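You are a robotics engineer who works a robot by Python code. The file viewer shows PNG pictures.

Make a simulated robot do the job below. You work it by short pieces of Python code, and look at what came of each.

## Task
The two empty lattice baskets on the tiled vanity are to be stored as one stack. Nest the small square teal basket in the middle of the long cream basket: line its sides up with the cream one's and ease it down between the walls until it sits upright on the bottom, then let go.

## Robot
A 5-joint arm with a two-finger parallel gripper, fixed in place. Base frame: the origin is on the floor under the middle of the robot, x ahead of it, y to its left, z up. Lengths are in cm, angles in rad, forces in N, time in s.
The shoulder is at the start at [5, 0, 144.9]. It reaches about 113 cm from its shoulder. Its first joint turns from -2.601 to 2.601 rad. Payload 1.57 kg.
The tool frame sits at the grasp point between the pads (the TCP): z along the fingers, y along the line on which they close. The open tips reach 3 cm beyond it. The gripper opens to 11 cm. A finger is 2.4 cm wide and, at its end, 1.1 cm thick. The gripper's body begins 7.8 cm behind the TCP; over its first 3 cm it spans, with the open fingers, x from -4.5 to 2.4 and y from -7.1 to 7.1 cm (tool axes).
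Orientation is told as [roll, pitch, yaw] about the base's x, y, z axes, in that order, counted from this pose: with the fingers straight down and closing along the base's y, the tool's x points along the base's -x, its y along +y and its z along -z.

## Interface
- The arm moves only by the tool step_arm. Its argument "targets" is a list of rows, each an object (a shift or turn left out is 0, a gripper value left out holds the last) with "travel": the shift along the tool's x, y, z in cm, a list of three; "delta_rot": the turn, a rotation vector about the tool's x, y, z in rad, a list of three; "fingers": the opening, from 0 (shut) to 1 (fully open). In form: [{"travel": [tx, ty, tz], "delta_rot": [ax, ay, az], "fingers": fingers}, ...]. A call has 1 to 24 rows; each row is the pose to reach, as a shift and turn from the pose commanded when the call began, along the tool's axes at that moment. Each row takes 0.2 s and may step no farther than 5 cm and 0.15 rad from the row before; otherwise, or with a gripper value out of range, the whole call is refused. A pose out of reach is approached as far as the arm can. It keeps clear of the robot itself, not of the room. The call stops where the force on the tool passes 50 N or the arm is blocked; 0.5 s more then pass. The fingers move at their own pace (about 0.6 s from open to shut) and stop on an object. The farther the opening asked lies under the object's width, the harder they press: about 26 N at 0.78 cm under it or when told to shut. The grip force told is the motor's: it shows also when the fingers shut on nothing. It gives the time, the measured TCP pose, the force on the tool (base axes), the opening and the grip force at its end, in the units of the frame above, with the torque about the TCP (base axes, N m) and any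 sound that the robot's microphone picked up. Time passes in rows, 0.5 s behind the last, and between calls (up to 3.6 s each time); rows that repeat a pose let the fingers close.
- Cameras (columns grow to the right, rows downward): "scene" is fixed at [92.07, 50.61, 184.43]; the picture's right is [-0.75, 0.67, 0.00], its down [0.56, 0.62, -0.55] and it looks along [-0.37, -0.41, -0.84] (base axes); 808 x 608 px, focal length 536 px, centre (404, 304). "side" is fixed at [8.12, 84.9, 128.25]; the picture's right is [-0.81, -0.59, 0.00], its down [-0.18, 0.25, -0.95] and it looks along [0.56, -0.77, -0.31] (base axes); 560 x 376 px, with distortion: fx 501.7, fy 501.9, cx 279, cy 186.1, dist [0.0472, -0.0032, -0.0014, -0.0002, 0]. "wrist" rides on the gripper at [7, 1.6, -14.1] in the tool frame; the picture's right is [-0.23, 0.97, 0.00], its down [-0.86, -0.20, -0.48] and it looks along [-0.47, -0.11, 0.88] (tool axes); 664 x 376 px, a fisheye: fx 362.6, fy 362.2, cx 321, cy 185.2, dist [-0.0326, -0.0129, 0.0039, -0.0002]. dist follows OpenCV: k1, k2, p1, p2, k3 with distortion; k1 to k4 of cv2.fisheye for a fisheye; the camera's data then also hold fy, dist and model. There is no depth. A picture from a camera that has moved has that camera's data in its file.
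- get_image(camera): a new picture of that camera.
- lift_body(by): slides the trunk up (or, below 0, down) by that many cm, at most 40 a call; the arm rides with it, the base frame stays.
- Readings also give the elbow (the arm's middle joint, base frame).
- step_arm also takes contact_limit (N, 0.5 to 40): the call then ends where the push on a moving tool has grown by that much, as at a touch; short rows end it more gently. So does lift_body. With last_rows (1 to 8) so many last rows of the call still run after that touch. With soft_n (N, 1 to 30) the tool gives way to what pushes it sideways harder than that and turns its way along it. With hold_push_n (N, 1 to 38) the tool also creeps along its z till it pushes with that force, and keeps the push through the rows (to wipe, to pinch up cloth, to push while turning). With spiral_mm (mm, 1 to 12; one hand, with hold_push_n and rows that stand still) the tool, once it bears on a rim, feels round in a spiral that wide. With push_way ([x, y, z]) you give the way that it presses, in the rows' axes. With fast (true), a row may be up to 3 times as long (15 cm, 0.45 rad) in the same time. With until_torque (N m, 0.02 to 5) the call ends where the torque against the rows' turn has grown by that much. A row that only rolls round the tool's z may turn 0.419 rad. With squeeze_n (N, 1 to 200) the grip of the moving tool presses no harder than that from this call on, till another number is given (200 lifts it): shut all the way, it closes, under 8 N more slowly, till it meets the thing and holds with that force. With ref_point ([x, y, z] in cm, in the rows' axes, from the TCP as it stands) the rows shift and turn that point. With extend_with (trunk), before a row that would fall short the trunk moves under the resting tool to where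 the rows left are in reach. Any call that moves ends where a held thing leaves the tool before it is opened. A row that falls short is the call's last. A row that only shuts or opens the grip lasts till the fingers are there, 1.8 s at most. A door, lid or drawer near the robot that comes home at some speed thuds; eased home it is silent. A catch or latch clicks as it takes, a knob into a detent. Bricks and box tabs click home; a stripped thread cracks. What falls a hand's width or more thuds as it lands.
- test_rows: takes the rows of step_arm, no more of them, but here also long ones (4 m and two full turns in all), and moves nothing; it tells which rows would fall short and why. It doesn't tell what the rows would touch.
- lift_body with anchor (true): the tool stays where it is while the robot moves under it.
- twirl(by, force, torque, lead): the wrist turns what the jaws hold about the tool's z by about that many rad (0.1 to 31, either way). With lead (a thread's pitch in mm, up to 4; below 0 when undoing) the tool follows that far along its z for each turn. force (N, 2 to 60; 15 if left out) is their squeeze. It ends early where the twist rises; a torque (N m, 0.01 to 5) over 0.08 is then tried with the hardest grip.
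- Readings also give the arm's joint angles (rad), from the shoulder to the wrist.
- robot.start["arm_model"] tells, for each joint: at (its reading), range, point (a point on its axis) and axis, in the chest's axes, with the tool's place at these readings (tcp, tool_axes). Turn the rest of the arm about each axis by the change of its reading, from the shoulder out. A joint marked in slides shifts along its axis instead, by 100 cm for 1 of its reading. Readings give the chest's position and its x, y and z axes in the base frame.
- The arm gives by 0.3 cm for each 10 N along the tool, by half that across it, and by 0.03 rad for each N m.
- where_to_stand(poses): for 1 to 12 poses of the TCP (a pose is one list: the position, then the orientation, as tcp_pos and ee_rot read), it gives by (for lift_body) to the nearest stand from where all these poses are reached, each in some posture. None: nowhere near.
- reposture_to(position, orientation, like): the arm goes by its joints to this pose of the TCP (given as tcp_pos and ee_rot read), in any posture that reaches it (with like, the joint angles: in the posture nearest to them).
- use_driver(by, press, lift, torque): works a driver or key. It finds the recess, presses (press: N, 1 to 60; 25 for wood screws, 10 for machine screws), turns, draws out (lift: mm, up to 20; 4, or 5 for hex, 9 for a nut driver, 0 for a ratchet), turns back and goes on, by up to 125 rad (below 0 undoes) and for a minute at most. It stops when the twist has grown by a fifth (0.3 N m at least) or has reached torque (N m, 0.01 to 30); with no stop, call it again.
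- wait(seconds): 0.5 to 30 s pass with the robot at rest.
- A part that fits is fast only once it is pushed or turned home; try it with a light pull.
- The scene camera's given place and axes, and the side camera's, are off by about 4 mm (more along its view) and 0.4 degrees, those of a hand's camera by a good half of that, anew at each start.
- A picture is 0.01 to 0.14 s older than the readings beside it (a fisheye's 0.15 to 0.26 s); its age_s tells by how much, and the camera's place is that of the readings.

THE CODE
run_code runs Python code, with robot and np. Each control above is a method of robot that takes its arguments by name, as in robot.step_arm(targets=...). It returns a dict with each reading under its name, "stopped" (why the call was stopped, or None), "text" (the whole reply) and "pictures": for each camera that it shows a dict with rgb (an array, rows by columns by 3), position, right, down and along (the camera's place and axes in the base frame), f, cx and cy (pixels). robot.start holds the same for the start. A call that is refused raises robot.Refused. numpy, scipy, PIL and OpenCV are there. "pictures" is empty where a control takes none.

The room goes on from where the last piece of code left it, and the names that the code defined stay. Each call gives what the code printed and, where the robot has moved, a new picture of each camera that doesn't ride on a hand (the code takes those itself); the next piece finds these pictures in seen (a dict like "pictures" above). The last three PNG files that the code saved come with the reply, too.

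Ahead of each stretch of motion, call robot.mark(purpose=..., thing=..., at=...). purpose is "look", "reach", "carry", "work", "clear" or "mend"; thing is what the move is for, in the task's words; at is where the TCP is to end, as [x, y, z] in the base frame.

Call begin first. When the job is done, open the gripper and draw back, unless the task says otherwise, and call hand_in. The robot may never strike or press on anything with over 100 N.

Request:
begin()

```text
The code runs in /workdir/runs/start0.
time: 0.0
tcp_pos: [67.4, 8.86, 121.12]
ee_rot: [-0.001, -0.001, 0.001]
force: [-0.3, 0.4, 0.9]
torque: [0.0, 0.01, -0.02]
gripper_width: 10.98
gripper_force: 0.0
joint angles: [-0.14, 0.0, 0.0, 0.112, 0.0, -1.571, 0.14]
elbow: [57.44, 7.64, 144.89]
trunk travel left (down, up): [-94.4, 2.6]
chest position: [0.06, -0.07, 144.96]
chest axes: [[1.0, -0.0002, -0.0001], [0.0002, 1.0, 0.0], [0.0001, 0.0, 1.0]]
at 0 s; pictures: scene, side
```

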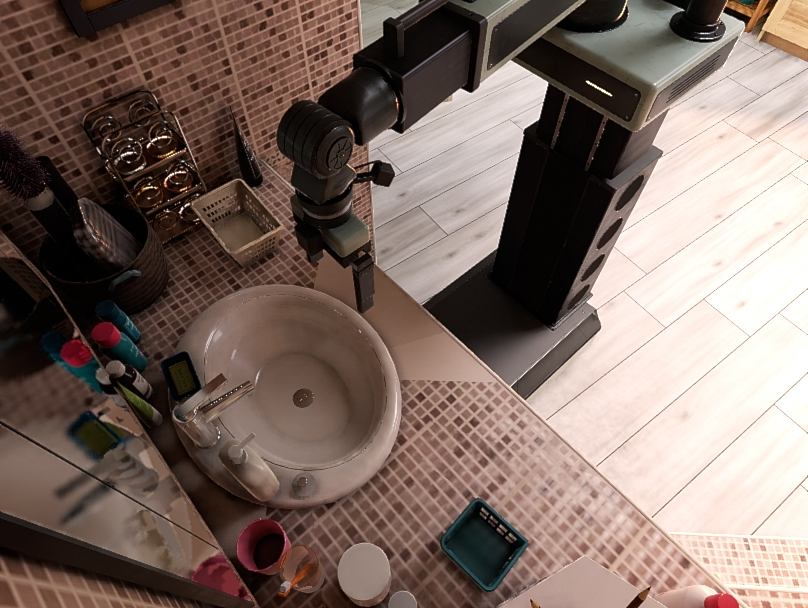

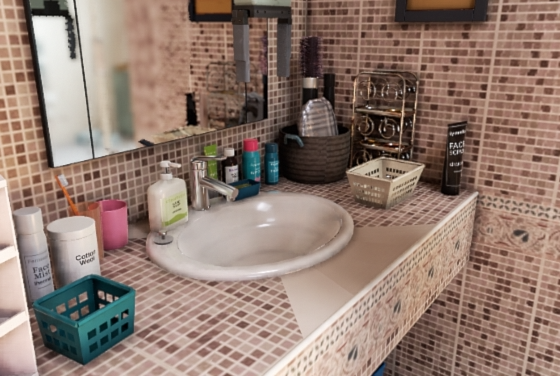

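```python
import cv2, json
from PIL import Image
print(robot.start.keys())
print(json.dumps(robot.start['arm_model'],default=lambda o: np.array(o).tolist(),indent=0)[:3000])
P=robot.start['pictures']
for k,v in P.items():
    print(k,{a:(b if a!='rgb' else b.shape) for a,b in v.items()})
w=robot.get_image(camera='wrist')
print(w.keys())
print({a:(b if a!='rgb' else b.shape) for a,b in w['pictures']['wrist'].items()})
def crop(img,x0,y0,x1,y1,s,name):
    c=cv2.resize(np.ascontiguousarray(img[y0:y1,x0:x1]),None,fx=s,fy=s,interpolation=cv2.INTER_CUBIC)
    Image.fromarray(c).save(name)
crop(P['scene']['rgb'],425,485,545,605,8,'a.png')
crop(P['scene']['rgb'],180,165,300,285,8,'b.png')
Image.fromarray(w['pictures']['wrist']['rgb']).save('c.png')
```

```text
dict_keys(['stopped', 'text', 'time', 'tcp_pos', 'ee_rot', 'force', 'torque', 'gripper_width', 'gripper_force', 'joint angles', 'elbow', 'trunk travel left (down, up)', 'chest position', 'chest axes', 'pictures', 'arm_model'])
{
"at": [
-0.13928,
0.00017,
0.0,
0.11083,
0.0,
-1.5708,
0.13945
],
"range": [
[
-2.56563,
2.56563
],
[
0.0,
0.0
],
[
0.0,
0.0
],
[
0.0,
0.38397
],
[
-2.86234,
2.86234
],
[
-2.00713,
2.00713
],
[
-3.00197,
3.00197
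]
],
"point": [
[
4.99,
0.0,
-10.98
],
[
4.99,
0.0,
0.02
],
[
44.6,
5.55,
0.02
],
[
57.56,
7.37,
0.02
],
[
57.56,
7.37,
0.02
],
[
67.47,
8.76,
0.02
],
[
67.47,
8.76,
-6.48
]
],
"axis": [
[
0.0001,
0.0,
-1.0
],
[
0.0,
0.0,
0.0
],
[
0.0,
0.0,
0.0
],
[
0.9903,
0.1389,
0.0001
],
[
0.9903,
0.1389,
0.0001
],
[
0.1389,
-0.9903,
0.0
],
[
0.0,
0.0,
-1.0
]
],
"slides": [
false,
false,
false,
true,
false,
false,
false
],
"tcp": [
67.47,
8.76,
-23.78
],
"tool_axes": [
[
-1.0,
0.0002,
0.0
],
[
0.0002,
1.0,
0.0
],
[
0.0,
0.0,
-1.0
]
]
}
scene {'position': array([ 92.07,  50.61, 184.43]), 'right': array([-0.7468,  0.6651,  0.    ]), 'down': array([ 0.5557,  0.624 , -0.5493]), 'along': array([-0.3653, -0.4102, -0.8356]), 'f': 536.2, 'cx': 404.0, 'cy': 304.0, 'age_s': 0.028, 'rgb': (608, 808, 3)}
wrist {'position': array([ 60.46,  10.34, 135.18]), 'right': array([ 0.2267,  0.974 , -0.0013]), 'down': array([ 0.8562, -0.1987,  0.4768]), 'along': array([ 0.4643, -0.1092, -0.8789]), 'f': 362.6, 'cx': 321.0, 'cy': 185.2, 'fy': 362.2, 'dist': array([-0.0326, -0.0129,  0.0039, -0.0002]), 'model': 'fisheye', 'age_s': 0.2, 'rgb': (376, 664, 3)}
side {'position': array([  8.12,  84.9 , 128.25]), 'right': array([-0.8054, -0.5927,  0.    ]), 'down': array([-0.1833,  0.249 , -0.951 ]), 'along': array([ 0.5637, -0.7659, -0.3092]), 'f': 501.7, 'cx': 279.0, 'cy': 186.1, 'fy': 501.9, 'dist': array([ 0.0472, -0.0032, -0.0014, -0.0002,  0.    ]), 'model': 'radial', 'age_s': 0.017, 'rgb': (376, 560, 3)}
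dict_keys(['stopped', 'text', 'taken', 'pictures'])
{'position': array([ 60.46,  10.34, 135.18]), 'right': array([ 0.2267,  0.974 , -0.0013]), 'down': array([ 0.8562, -0.1987,  0.4768]), 'along': array([ 0.4643, -0.1092, -0.8789]), 'f': 362.6, 'cx': 321.0, 'cy': 185.2, 'fy': 362.2, 'dist': array([-0.0326, -0.0129,  0.0039, -0.0002]), 'model': 'fisheye', 'age_s': 0.2, 'rgb': (376, 664, 3)}
at 0 s; pictures: a.png, b.png, c.png
```

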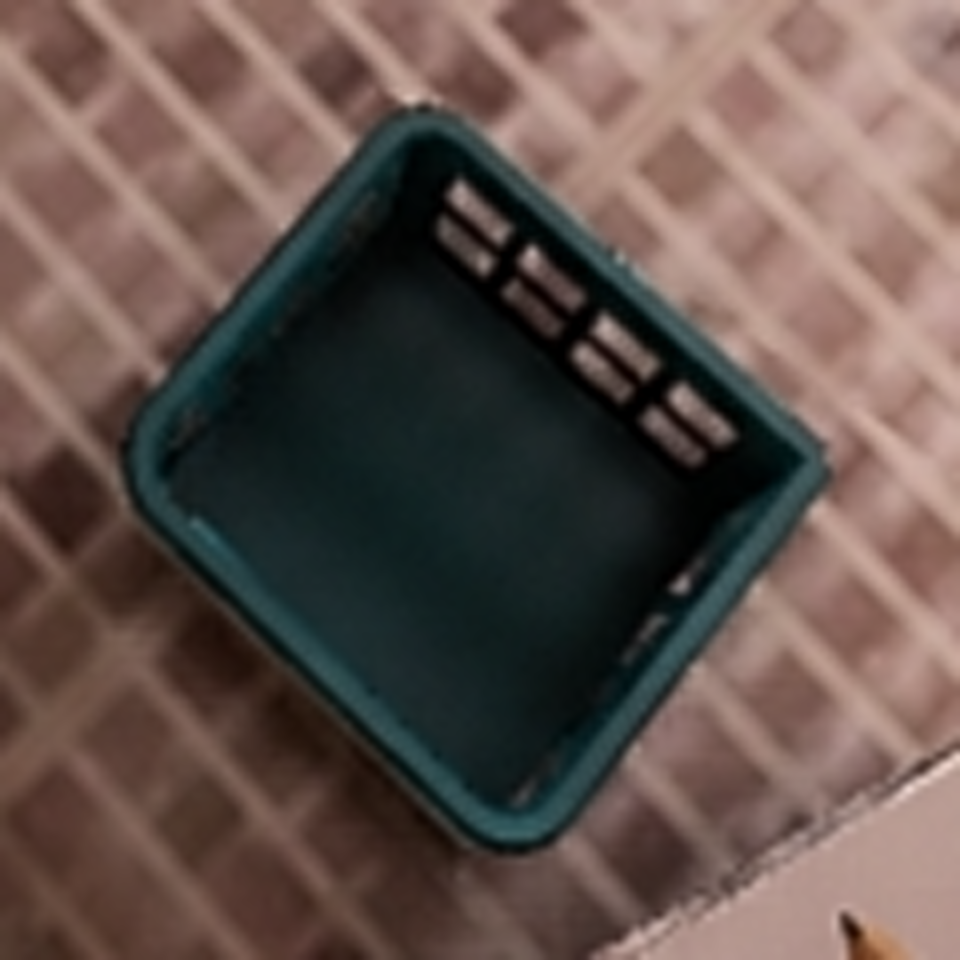

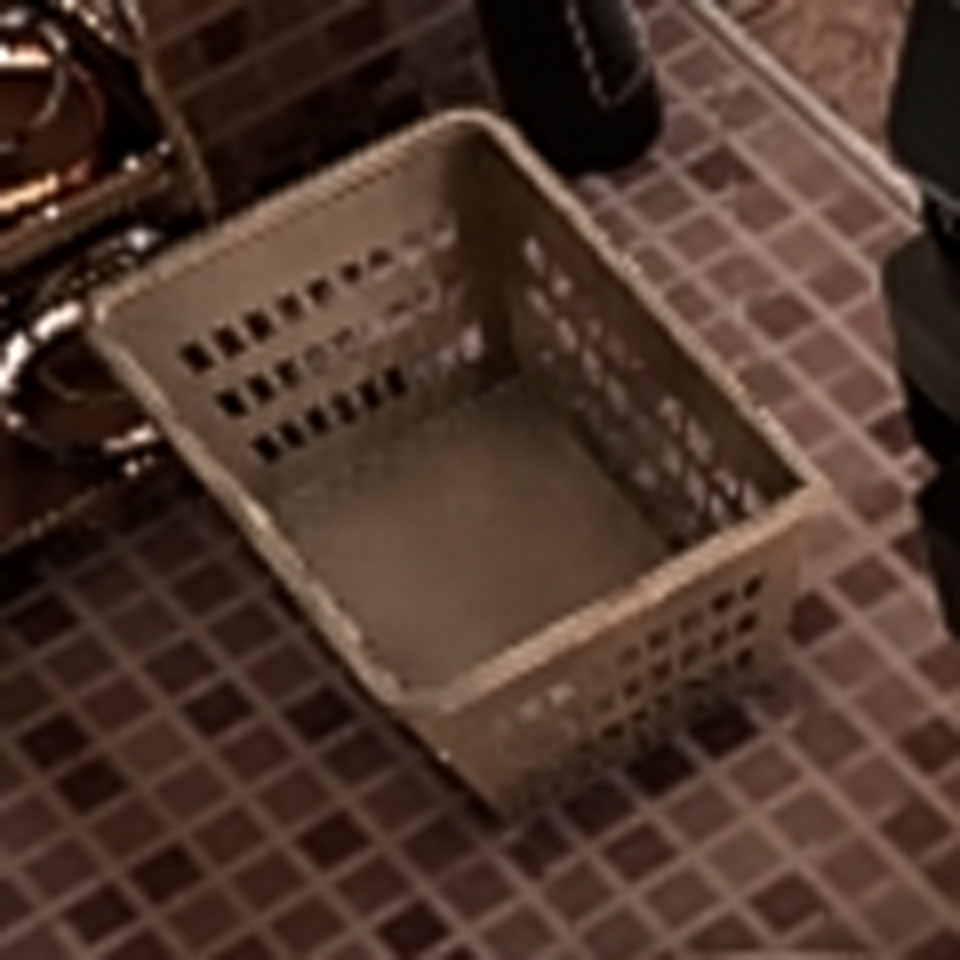

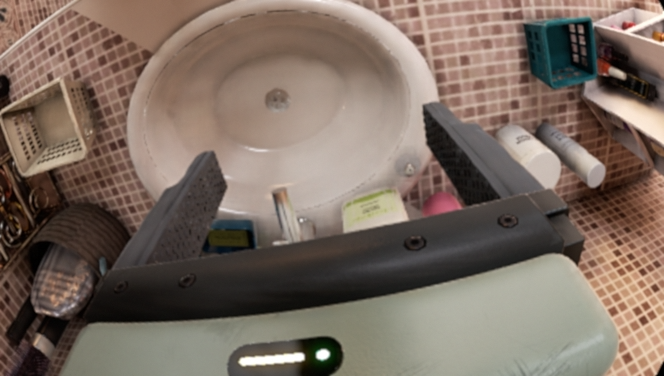

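```python
W0=w['pictures']['wrist']
crop(P['side']['rgb'],20,260,150,376,8,'a.png')
crop(P['side']['rgb'],335,140,435,220,10,'b.png')
crop(W0['rgb'],505,0,625,110,8,'c.png')
```

```text
at 0 s; pictures: a.png, b.png, c.png
```

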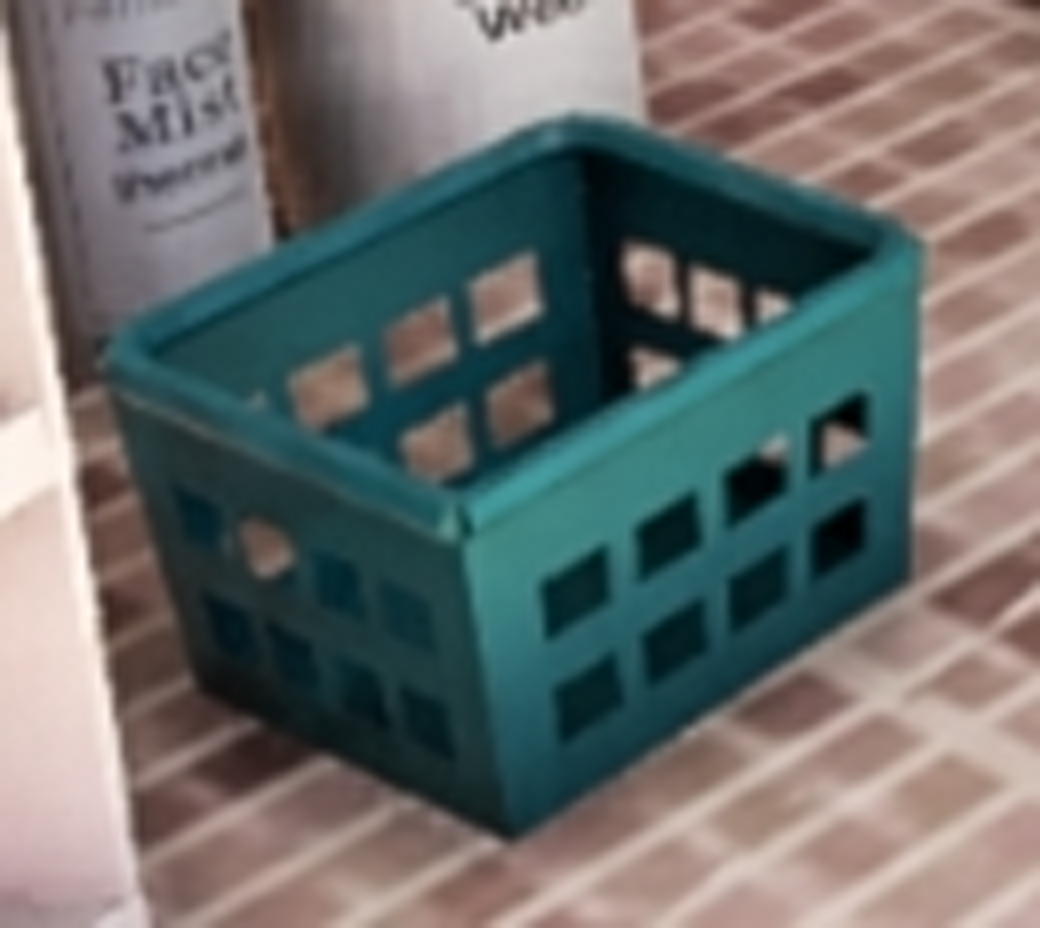

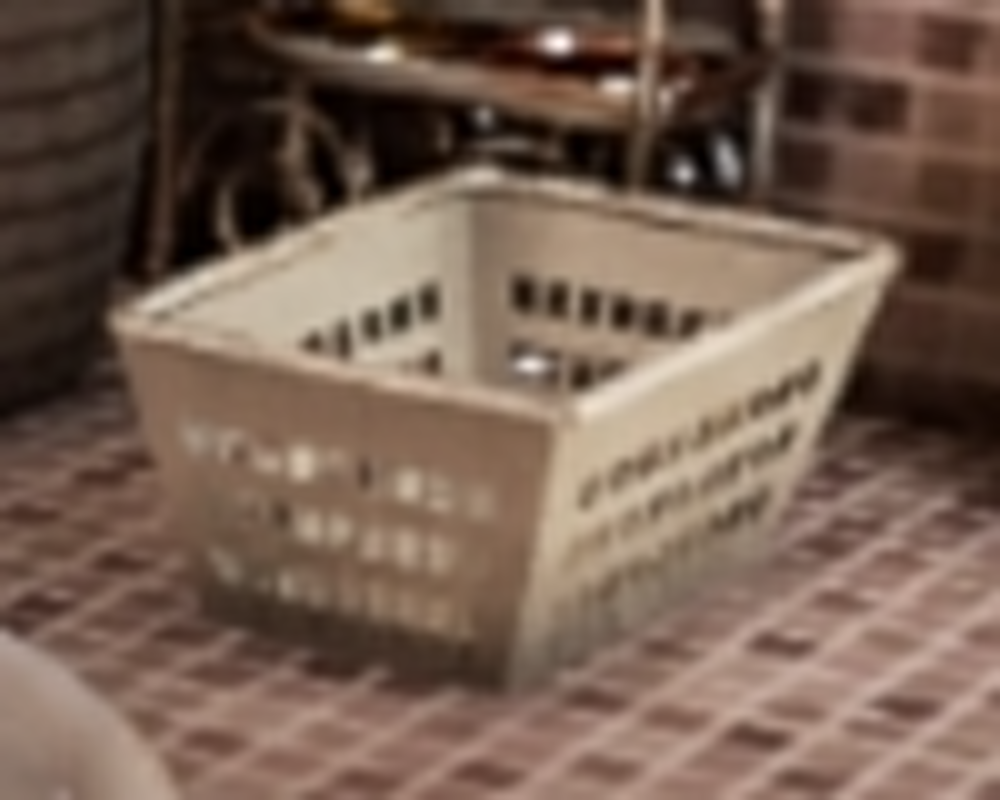

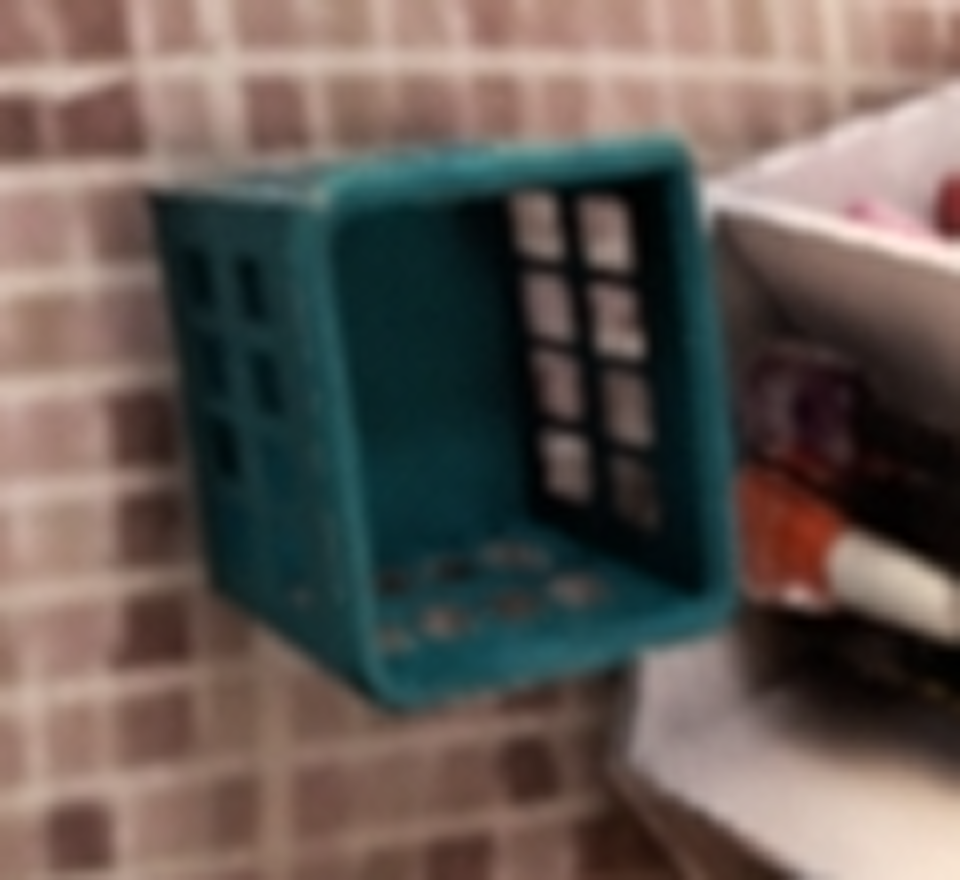

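```python
def Rcam(c): return np.array([c['right'],c['down'],c['along']],float)
def ortho(R):
    u,s,vt=np.linalg.svd(R); return u@vt
def Kof(c): return np.array([[c['f'],0,c['cx']],[0,c.get('fy',c['f']),c['cy']],[0,0,1.]])
def ray(c,uv):
    uv=np.array(uv,float).reshape(-1,1,2)
    m=c.get('model')
    if m=='fisheye': n=cv2.fisheye.undistortPoints(uv,Kof(c),np.array(c['dist'],float))
    elif m: n=cv2.undistortPoints(uv,Kof(c),np.array(c['dist'],float))
    else: n=cv2.undistortPoints(uv,Kof(c),None)
    n=n.reshape(-1,2); d=np.c_[n,np.ones(len(n))]@ortho(Rcam(c))
    d/=np.linalg.norm(d,axis=1)[:,None]
    return d if len(d)>1 else d[0]
def proj(c,X):
    X=np.array(X,float).reshape(-1,3); Y=(X-c['position'])@ortho(Rcam(c)).T
    m=c.get('model'); z=np.zeros(3)
    if m=='fisheye': p,_=cv2.fisheye.projectPoints(Y.reshape(-1,1,3),z,z,Kof(c),np.array(c['dist'],float))
    elif m: p,_=cv2.projectPoints(Y,z,z,Kof(c),np.array(c['dist'],float))
    else: p,_=cv2.projectPoints(Y,z,z,Kof(c),None)
    return p.reshape(-1,2)
def tri(obs):
    A=np.zeros((3,3));b=np.zeros(3)
    for c,uv in obs:
        d=ray(c,uv);M=np.eye(3)-np.outer(d,d);A+=M;b+=M@c['position']
    X=np.linalg.solve(A,b)
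    return X,[np.round(proj(c,X)[0]-np.array(uv),1) for c,uv in obs]
def onz(c,uv,z):
    d=ray(c,uv); return c['position']+d*(z-c['position'][2])/d[2]
def cp(x0,y0,s): return lambda u,v:(x0+(u+.5)/s-.5,y0+(v+.5)/s-.5)
S0=P['scene'];D0=P['side']
a=cp(425,485,8);b=cp(20,260,8);c_=cp(505,0,8)
np.set_printoptions(precision=2,suppress=True)
print('teal')
for n,s,d,ww in [('-x-y',(420,112),(905,235),(322,195)),('-x+y',(820,465),(458,505),(682,155)),('+x+y',(510,835),(122,355),(722,615)),('+x-y',(140,465),(580,128),(388,695))]:
    print(n,tri([(S0,a(*s)),(D0,b(*d))]),tri([(S0,a(*s)),(D0,b(*d)),(W0,c_(*ww))]))
print('bottom',tri([(D0,b(912,578)),(W0,c_(148,192))]))
a=cp(180,165,8);b=cp(335,140,10)
for n,s,d in [('-x-y',(475,115),(890,250)),('-x+y',(825,490),(570,410)),('+x+y',(420,712),(118,318)),('+x-y',(92,310),(475,178))]:
    print(n,tri([(S0,a(*s)),(D0,b(*d))]))
crop(W0['rgb'],0,65,110,190,8,'c.png')
crop(S0['rgb'],300,440,808,608,3,'a.png')
crop(D0['rgb'],0,0,560,376,2.5,'b.png')
```

```text
teal
-x-y (array([67.64, 42.15, 88.82]), [array([0.3, 1. ]), array([ 1.1, -0.4])]) (array([67.19, 42.16, 88.7 ]), [array([ 2. , -0.5]), array([2.9, 1.1]), array([1.5, 4.3])])
-x+y (array([66.48, 52.49, 88.72]), [array([0.2, 0.7]), array([ 0.8, -0.3])]) (array([66.24, 52.41, 88.49]), [array([ 0.6, -0.5]), array([2.5, 1.5]), array([1.7, 2.5])])
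+x+y (array([76.19, 52.98, 88.49]), [array([0.4, 1.2]), array([ 1.3, -0.4])]) (array([75.97, 52.97, 88.33]), [array([1.2, 0.2]), array([2.4, 1. ]), array([0.9, 2.1])])
+x-y (array([76.93, 43.11, 88.59]), [array([0.1, 0.4]), array([ 0.4, -0.1])]) (array([76.74, 43.1 , 88.48]), [array([ 0.9, -0.3]), array([1.2, 0.8]), array([0.7, 2. ])])
bottom (array([67.53, 42.65, 81.22]), [array([2.1, 0.8]), array([1.5, 1.5])])
-x-y (array([ 56.79, -50.84,  89.87]), [array([-0.1,  0.7]), array([ 0.5, -0.4])])
-x+y (array([ 57.48, -30.74,  90.  ]), [array([-0.1,  0.4]), array([ 0.3, -0.2])])
+x+y (array([ 70.77, -31.3 ,  90.07]), [array([-0.1,  0.9]), array([ 0.6, -0.4])])
+x-y (array([ 69.84, -51.42,  89.84]), [array([-0.1,  0.7]), array([ 0.4, -0.3])])
at 0 s; pictures: c.png, a.png, b.png
```

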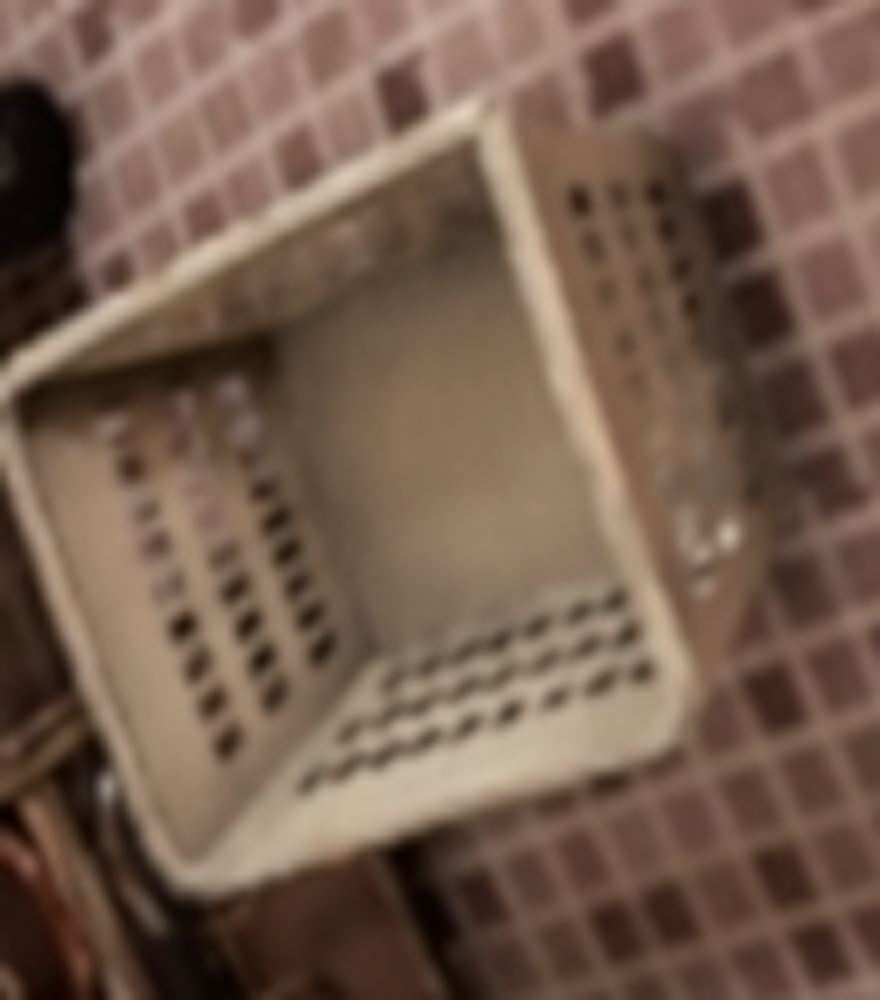

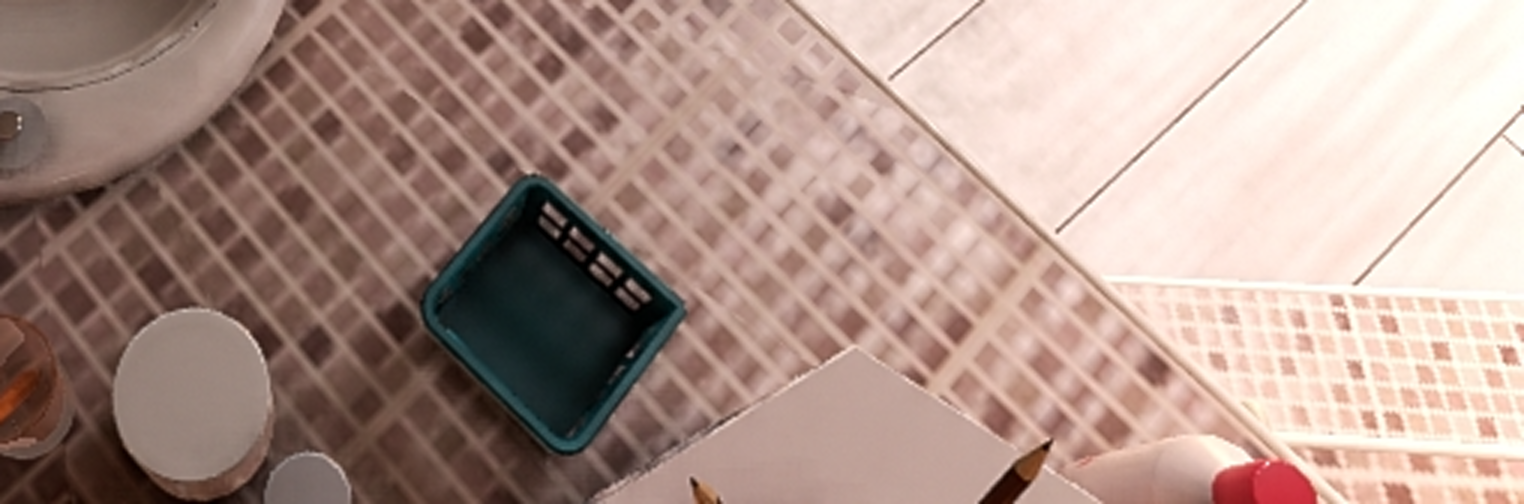

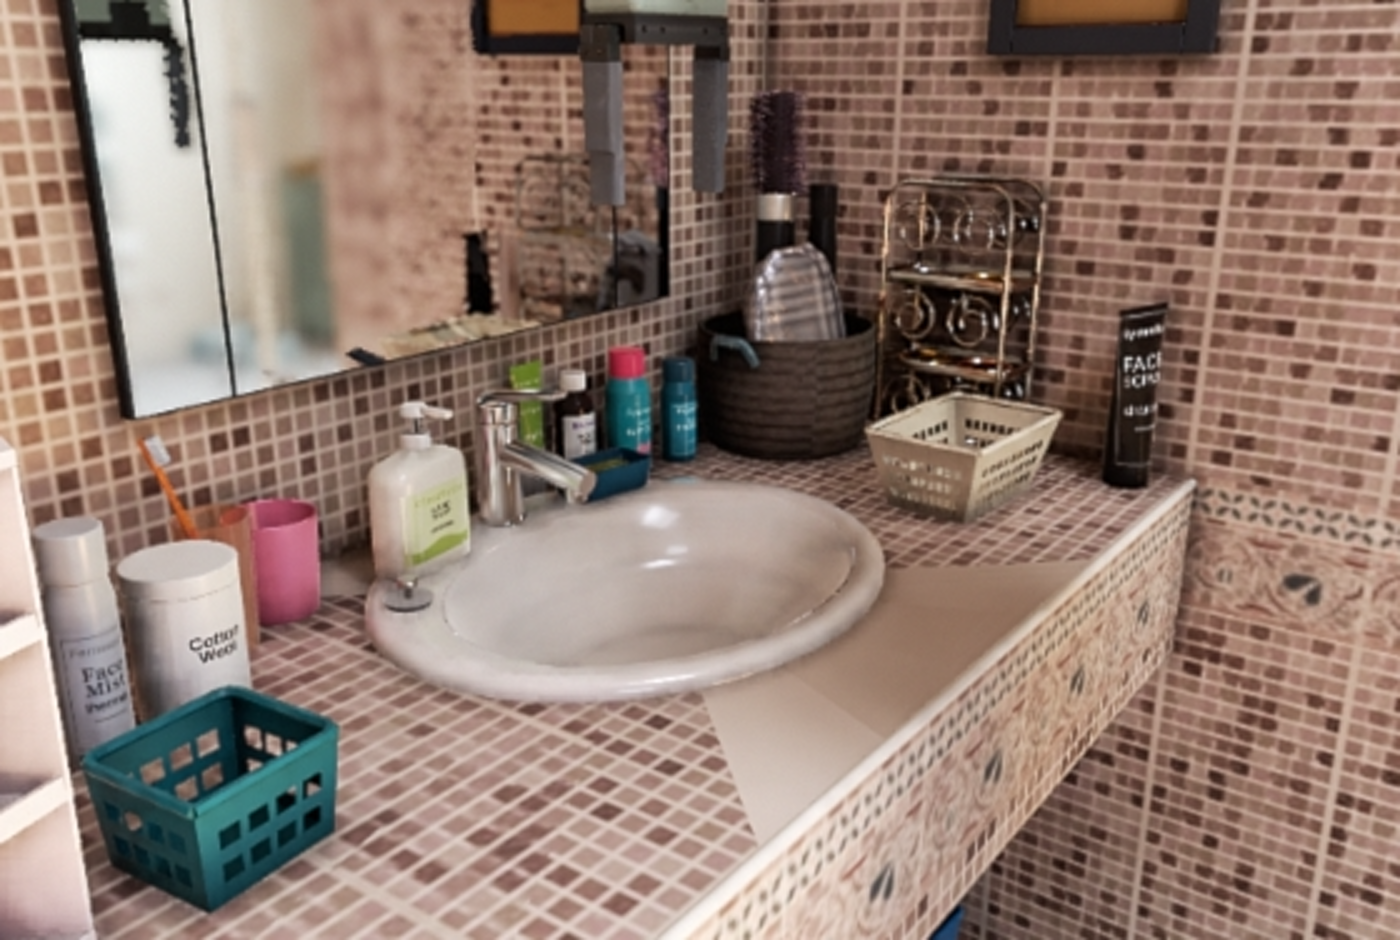

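```python
crop(S0['rgb'],60,70,300,280,4.5,'a.png')
crop(D0['rgb'],330,55,490,220,6,'b.png')
from scipy.spatial.transform import Rotation as Rot
R0=np.diag([-1.,1,-1])
def Rtool(rpy): return Rot.from_euler('xyz',rpy).as_matrix()@R0
for tr in [[-4.5,34,0],[-4.5,34,3],[-4.5,34,8],[-4.5,34,20]]:
    print(tr,robot.test_rows(targets=[{'travel':tr}])['text'])
print(robot.where_to_stand(poses=[[72,42.6,88,0,0,0.09],[63.5,-46,88,0,0,-0.04]])['text'])
print(robot.where_to_stand(poses=[[72,42.6,88,0,0,0.09],[72,42.6,93,0,0,0.09]])['text'])
```

```text
[-4.5, 34, 0] every row is in reach
[-4.5, 34, 3] would fall short: row 1 (row 1: the arm can't take that pose from this posture; short by 32.0 cm and 0.0 rad; no clear posture reaches the last pose from here; with extend_with the robot looks for a place from which the rows are in reach)
[-4.5, 34, 8] would fall short: row 1 (row 1: the arm can't take that pose from this posture; short by 34.1 cm and 0.0 rad; no clear posture reaches the last pose from here; with extend_with the robot looks for a place from which the rows are in reach)
[-4.5, 34, 20] would fall short: row 1 (row 1: the arm can't take that pose from this posture; short by 39.5 cm and 0.0 rad; the last pose is in reach with the trunk moved by -20.0 cm; with extend_with the robot looks for a place from which the rows are in reach)
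by: None
by: None
at 0 s; pictures: scene, side, a.png, b.png
```

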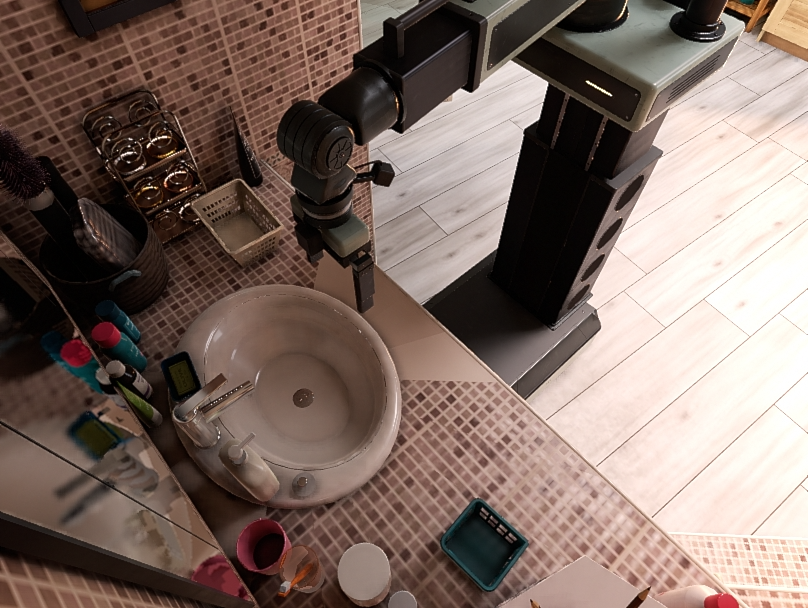

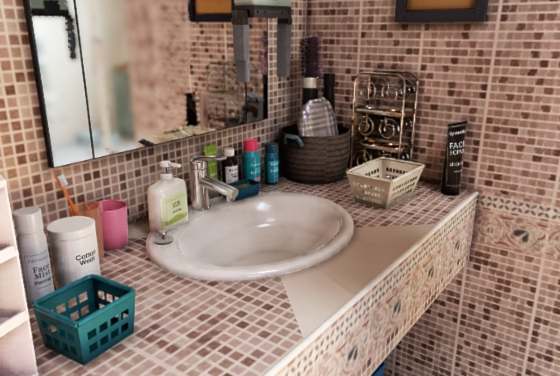

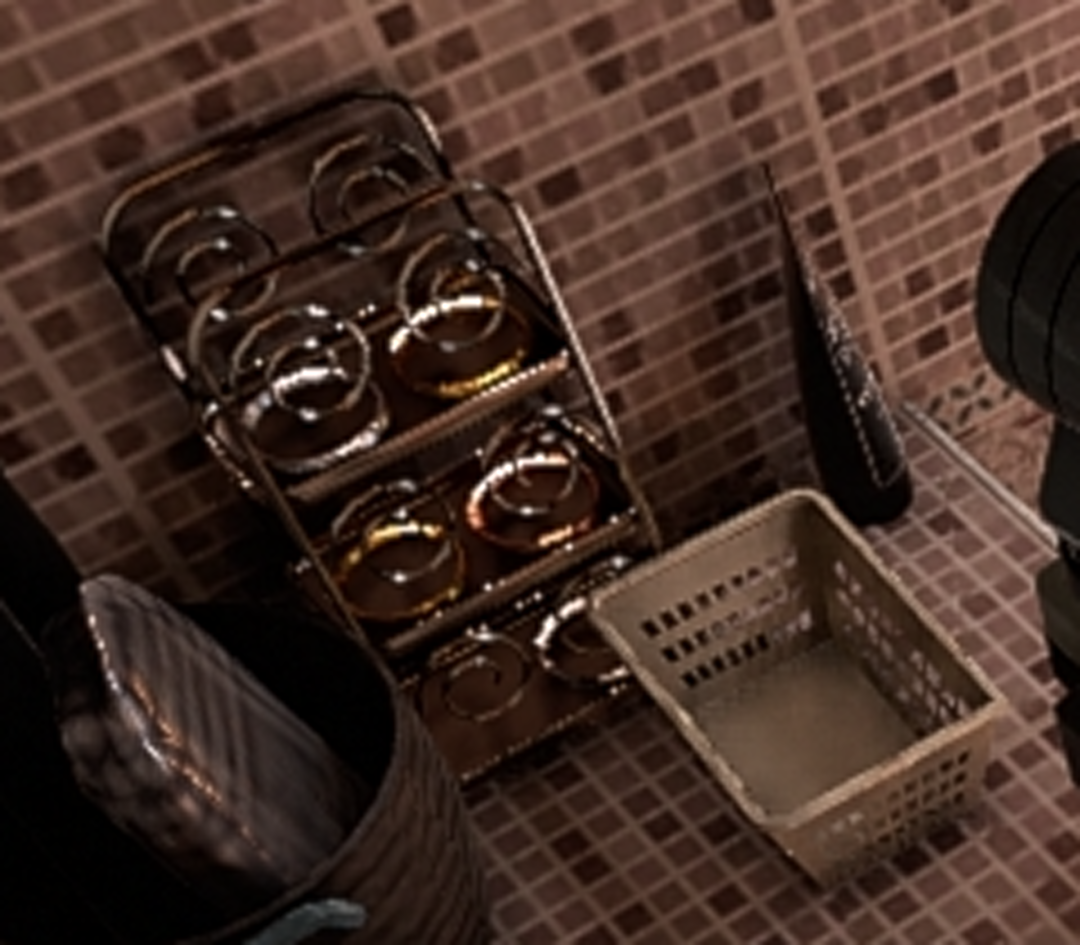

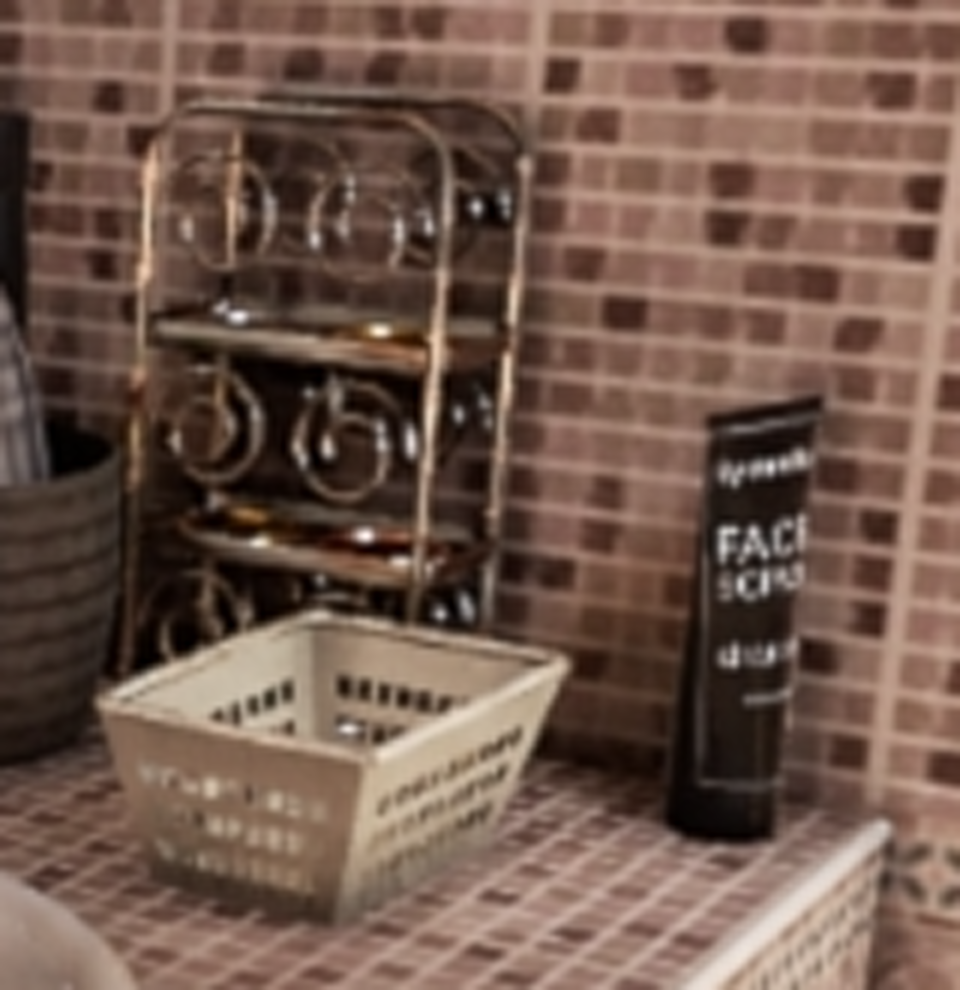

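```python
a=cp(60,70,4.5);b=cp(330,55,6)
print('rack front top -x',tri([(S0,a(500,190)),(D0,b(430,130))]))
print('rack front top +x',tri([(S0,a(195,325)),(D0,b(165,120))]))
print('rack back top -x',tri([(S0,a(400,98)),(D0,b(505,118))]))
print('tube top far',tri([(S0,a(765,162)),(D0,b(820,398))]))
print('counter corner',tri([(S0,a(903,405)),(D0,b(885,825))]))
a=cp(300,440,3);c_=cp(505,0,8)
print('organizer corner',tri([(S0,a(855,347)),(W0,c_(705,195))]))
print('organizer corner',tri([(S0,a(855,347)),(D0,(5,181))]))
# average several frames for less grain
def avg(cam,n=8):
    L=[robot.get_image(camera=cam)['pictures'][cam] for i in range(n)]
    c=dict(L[-1]); c['rgb']=np.mean([l['rgb'].astype(float) for l in L],0).round().astype(np.uint8); return c
S0=avg('scene');D0=avg('side');W0=avg('wrist')
b=cp(20,260,8)
for z in (81,81.5,82):
    print(z,[onz(D0,b(*p),z) for p in [(912,578),(515,838),(203,688)]])
b=cp(335,140,10);a=cp(180,165,8);c_=cp(0,65,8)
print('cream bottom +x+y',tri([(S0,a(505,815)),(D0,b(205,620))]))
print('cream bottom -x+y',tri([(S0,a(790,680)),(D0,b(508,692))]))
print('cream inner bottom -x-y',tri([(S0,a(515,375)),(W0,c_(275,335))]))
for n,s,d,ww in [('-x-y',(475,115),(890,250),(5,392)),('-x+y',(825,490),(570,410),(485,112)),('+x+y',(420,712),(118,318),(680,730)),('+x-y',(92,310),(475,178),(185,885))]:
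    print(n,tri([(S0,a(*s)),(D0,b(*d)),(W0,c_(*ww))]))
crop(S0['rgb'],270,190,400,320,7,'a.png')
crop(D0['rgb'],215,0,315,95,10,'b.png')
```

```text
rack front top -x (array([ 65.7 , -51.2 , 113.88]), [array([-0.1,  0.6]), array([ 0.3, -0.3])])
rack front top +x (array([ 80.06, -52.28, 113.48]), [array([-0.1,  0.6]), array([ 0.3, -0.3])])
rack back top -x (array([ 65.89, -60.75, 113.69]), [array([-0.1,  0.8]), array([ 0.4, -0.4])])
tube top far (array([ 49.41, -61.25, 101.65]), [array([-0.2,  1.2]), array([ 0.8, -0.7])])
counter corner (array([ 44.65, -63.5 ,  80.56]), [array([-0.1,  0.5]), array([ 0.4, -0.3])])
organizer corner (array([63.77, 58.14, 85.88]), [array([-24.2,   6.6]), array([  9.7, -17.8])])
organizer corner (array([ 67.93,  57.92, 110.28]), [array([0.4, 0.8]), array([ 1. , -0.2])])
81 [array([68.25, 42.52, 81.  ]), array([67.52, 51.8 , 81.  ]), array([76.29, 52.63, 81.  ])]
81.5 [array([67.61, 42.96, 81.5 ]), array([66.89, 52.15, 81.5 ]), array([75.57, 52.97, 81.5 ])]
82 [array([66.97, 43.41, 82.  ]), array([66.26, 52.5 , 82.  ]), array([74.85, 53.32, 82.  ])]
cream bottom +x+y (array([ 68.98, -33.93,  81.04]), [array([-0.1,  1.1]), array([ 0.8, -0.6])])
cream bottom -x+y (array([ 59.48, -32.6 ,  81.29]), [array([-0. ,  0.2]), array([ 0.2, -0.1])])
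cream inner bottom -x-y (array([ 58.31, -50.91,  79.14]), [array([0.3, 0.9]), array([-1. ,  0.2])])
-x-y (array([ 56.56, -50.46,  89.84]), [array([1.6, 1.2]), array([0.8, 0.1]), array([-0.9,  2.7])])
-x+y (array([ 57.28, -30.48,  90.04]), [array([1.3, 0.5]), array([ 0.7, -0. ]), array([-0.4,  2.4])])
+x+y (array([ 70.63, -31.31,  90.04]), [array([0.5, 0.6]), array([ 1. , -0.3]), array([0.6, 1.4])])
+x-y (array([ 69.66, -51.23,  89.76]), [array([1.1, 1. ]), array([0.7, 0.1]), array([-0.5,  2. ])])
at 0 s; pictures: a.png, b.png
```

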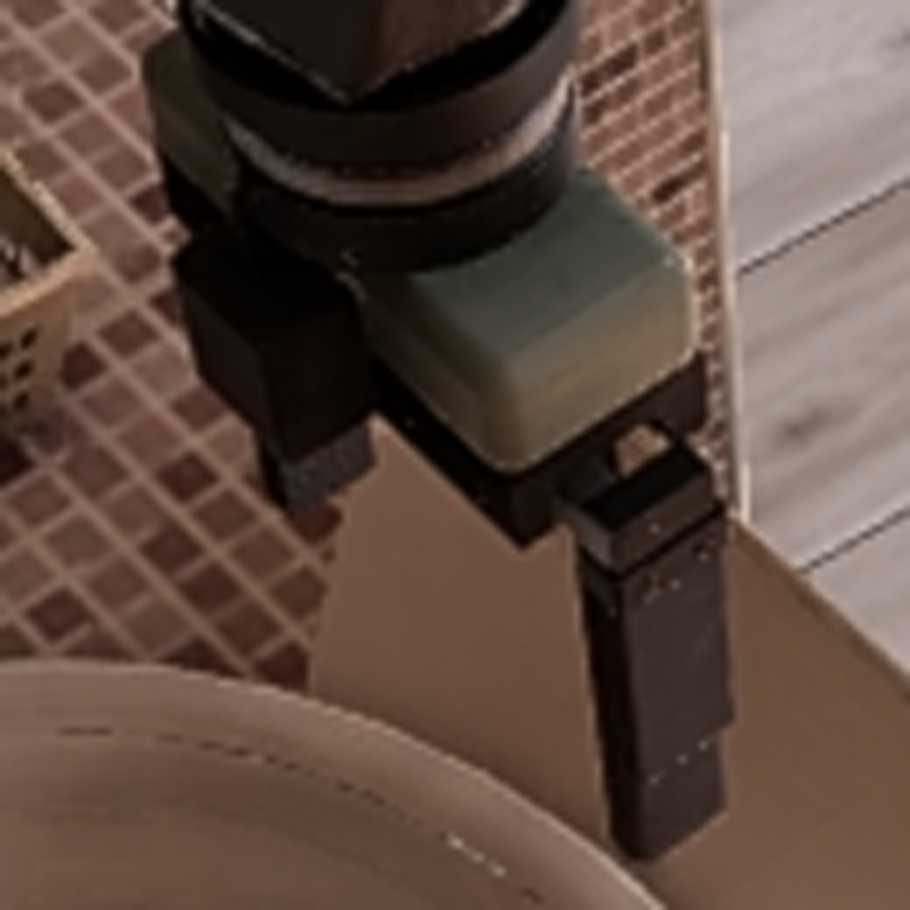

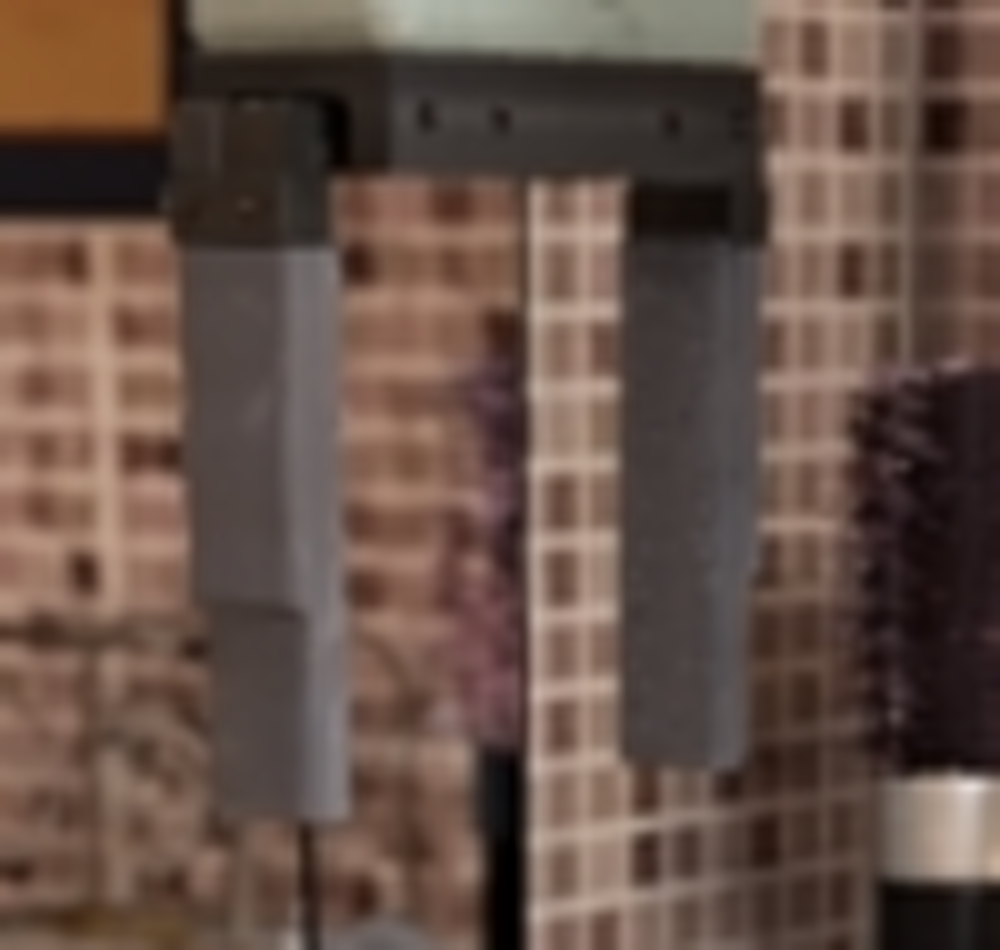

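```python
def rect(c,ctr,yaw,z,hx,hy,s=50,grid=True):
    # picture: up=+x(local), left=+y(local)
    xs=np.arange(hx,-hx,-1/s);ys=np.arange(hy,-hy,-1/s)
    XX,YY=np.meshgrid(xs,ys,indexing='ij')
    cs,sn=np.cos(yaw),np.sin(yaw)
    X=np.stack([ctr[0]+cs*XX-sn*YY,ctr[1]+sn*XX+cs*YY,np.full_like(XX,z)],-1)
    p=proj(c,X.reshape(-1,3)).reshape(len(xs),len(ys),2).astype(np.float32)
    im=cv2.remap(c['rgb'],p[...,0],p[...,1],cv2.INTER_CUBIC)
    im=(255*(im/255.)**0.7).astype(np.uint8)
    if grid:
        for k in range(-int(hx),int(hx)+1):
            for l in range(-int(hy),int(hy)+1):
                cv2.circle(im,(int((hy-l)*s),int((hx-k)*s)),3 if (k%5==0 and l%5==0) else 1,(255,255,0),-1)
    return im
ims=[rect(c,(71.7,47.7),0.09,88.5,7,7,45) for c in (S0,D0,W0)]
Image.fromarray(np.hstack(ims)).save('a.png')
ims=[rect(c,(63.7,-41),-0.04,89.9,9,12,30) for c in (S0,D0,W0)]
Image.fromarray(np.vstack(ims)).save('b.png')
t=np.array(robot.start['tcp_pos'])
a=cp(270,190,7);b=cp(215,0,10)
print(proj(S0,[t+[1.2,6.6,-3],t+[-1.2,6.6,-3],t+[1.2,5.5,-3],t+[1.2,-5.5,-3],t+[-1.2,-5.5,-3]]),np.array([a(648,865),a(727,812),a(615,840),a(293,513),a(376,465)]))
print(proj(D0,[t+[1.2,6.6,-3],t+[-1.2,6.6,-3],t+[-1.2,5.5,-3],t+[1.2,-5.5,-3],t+[-1.2,-6.6,-3]]),np.array([b(215,815),b(310,822),b(350,818),b(622,762),b(745,765)]))
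```

```text
[[363.99 313.9 ]
 [376.56 304.77]
 [359.25 309.17]
 [314.62 264.74]
 [326.95 256.66]] [[362.14 313.14]
 [373.43 305.57]
 [357.43 309.57]
 [311.43 262.86]
 [323.29 256.  ]]
[[236.97  81.71]
 [247.26  82.63]
 [251.21  82.07]
 [277.08  76.21]
 [290.19  76.48]] [[236.05  81.05]
 [245.55  81.75]
 [249.55  81.35]
 [276.75  75.75]
 [289.05  76.05]]
at 0 s; pictures: a.png, b.png
```

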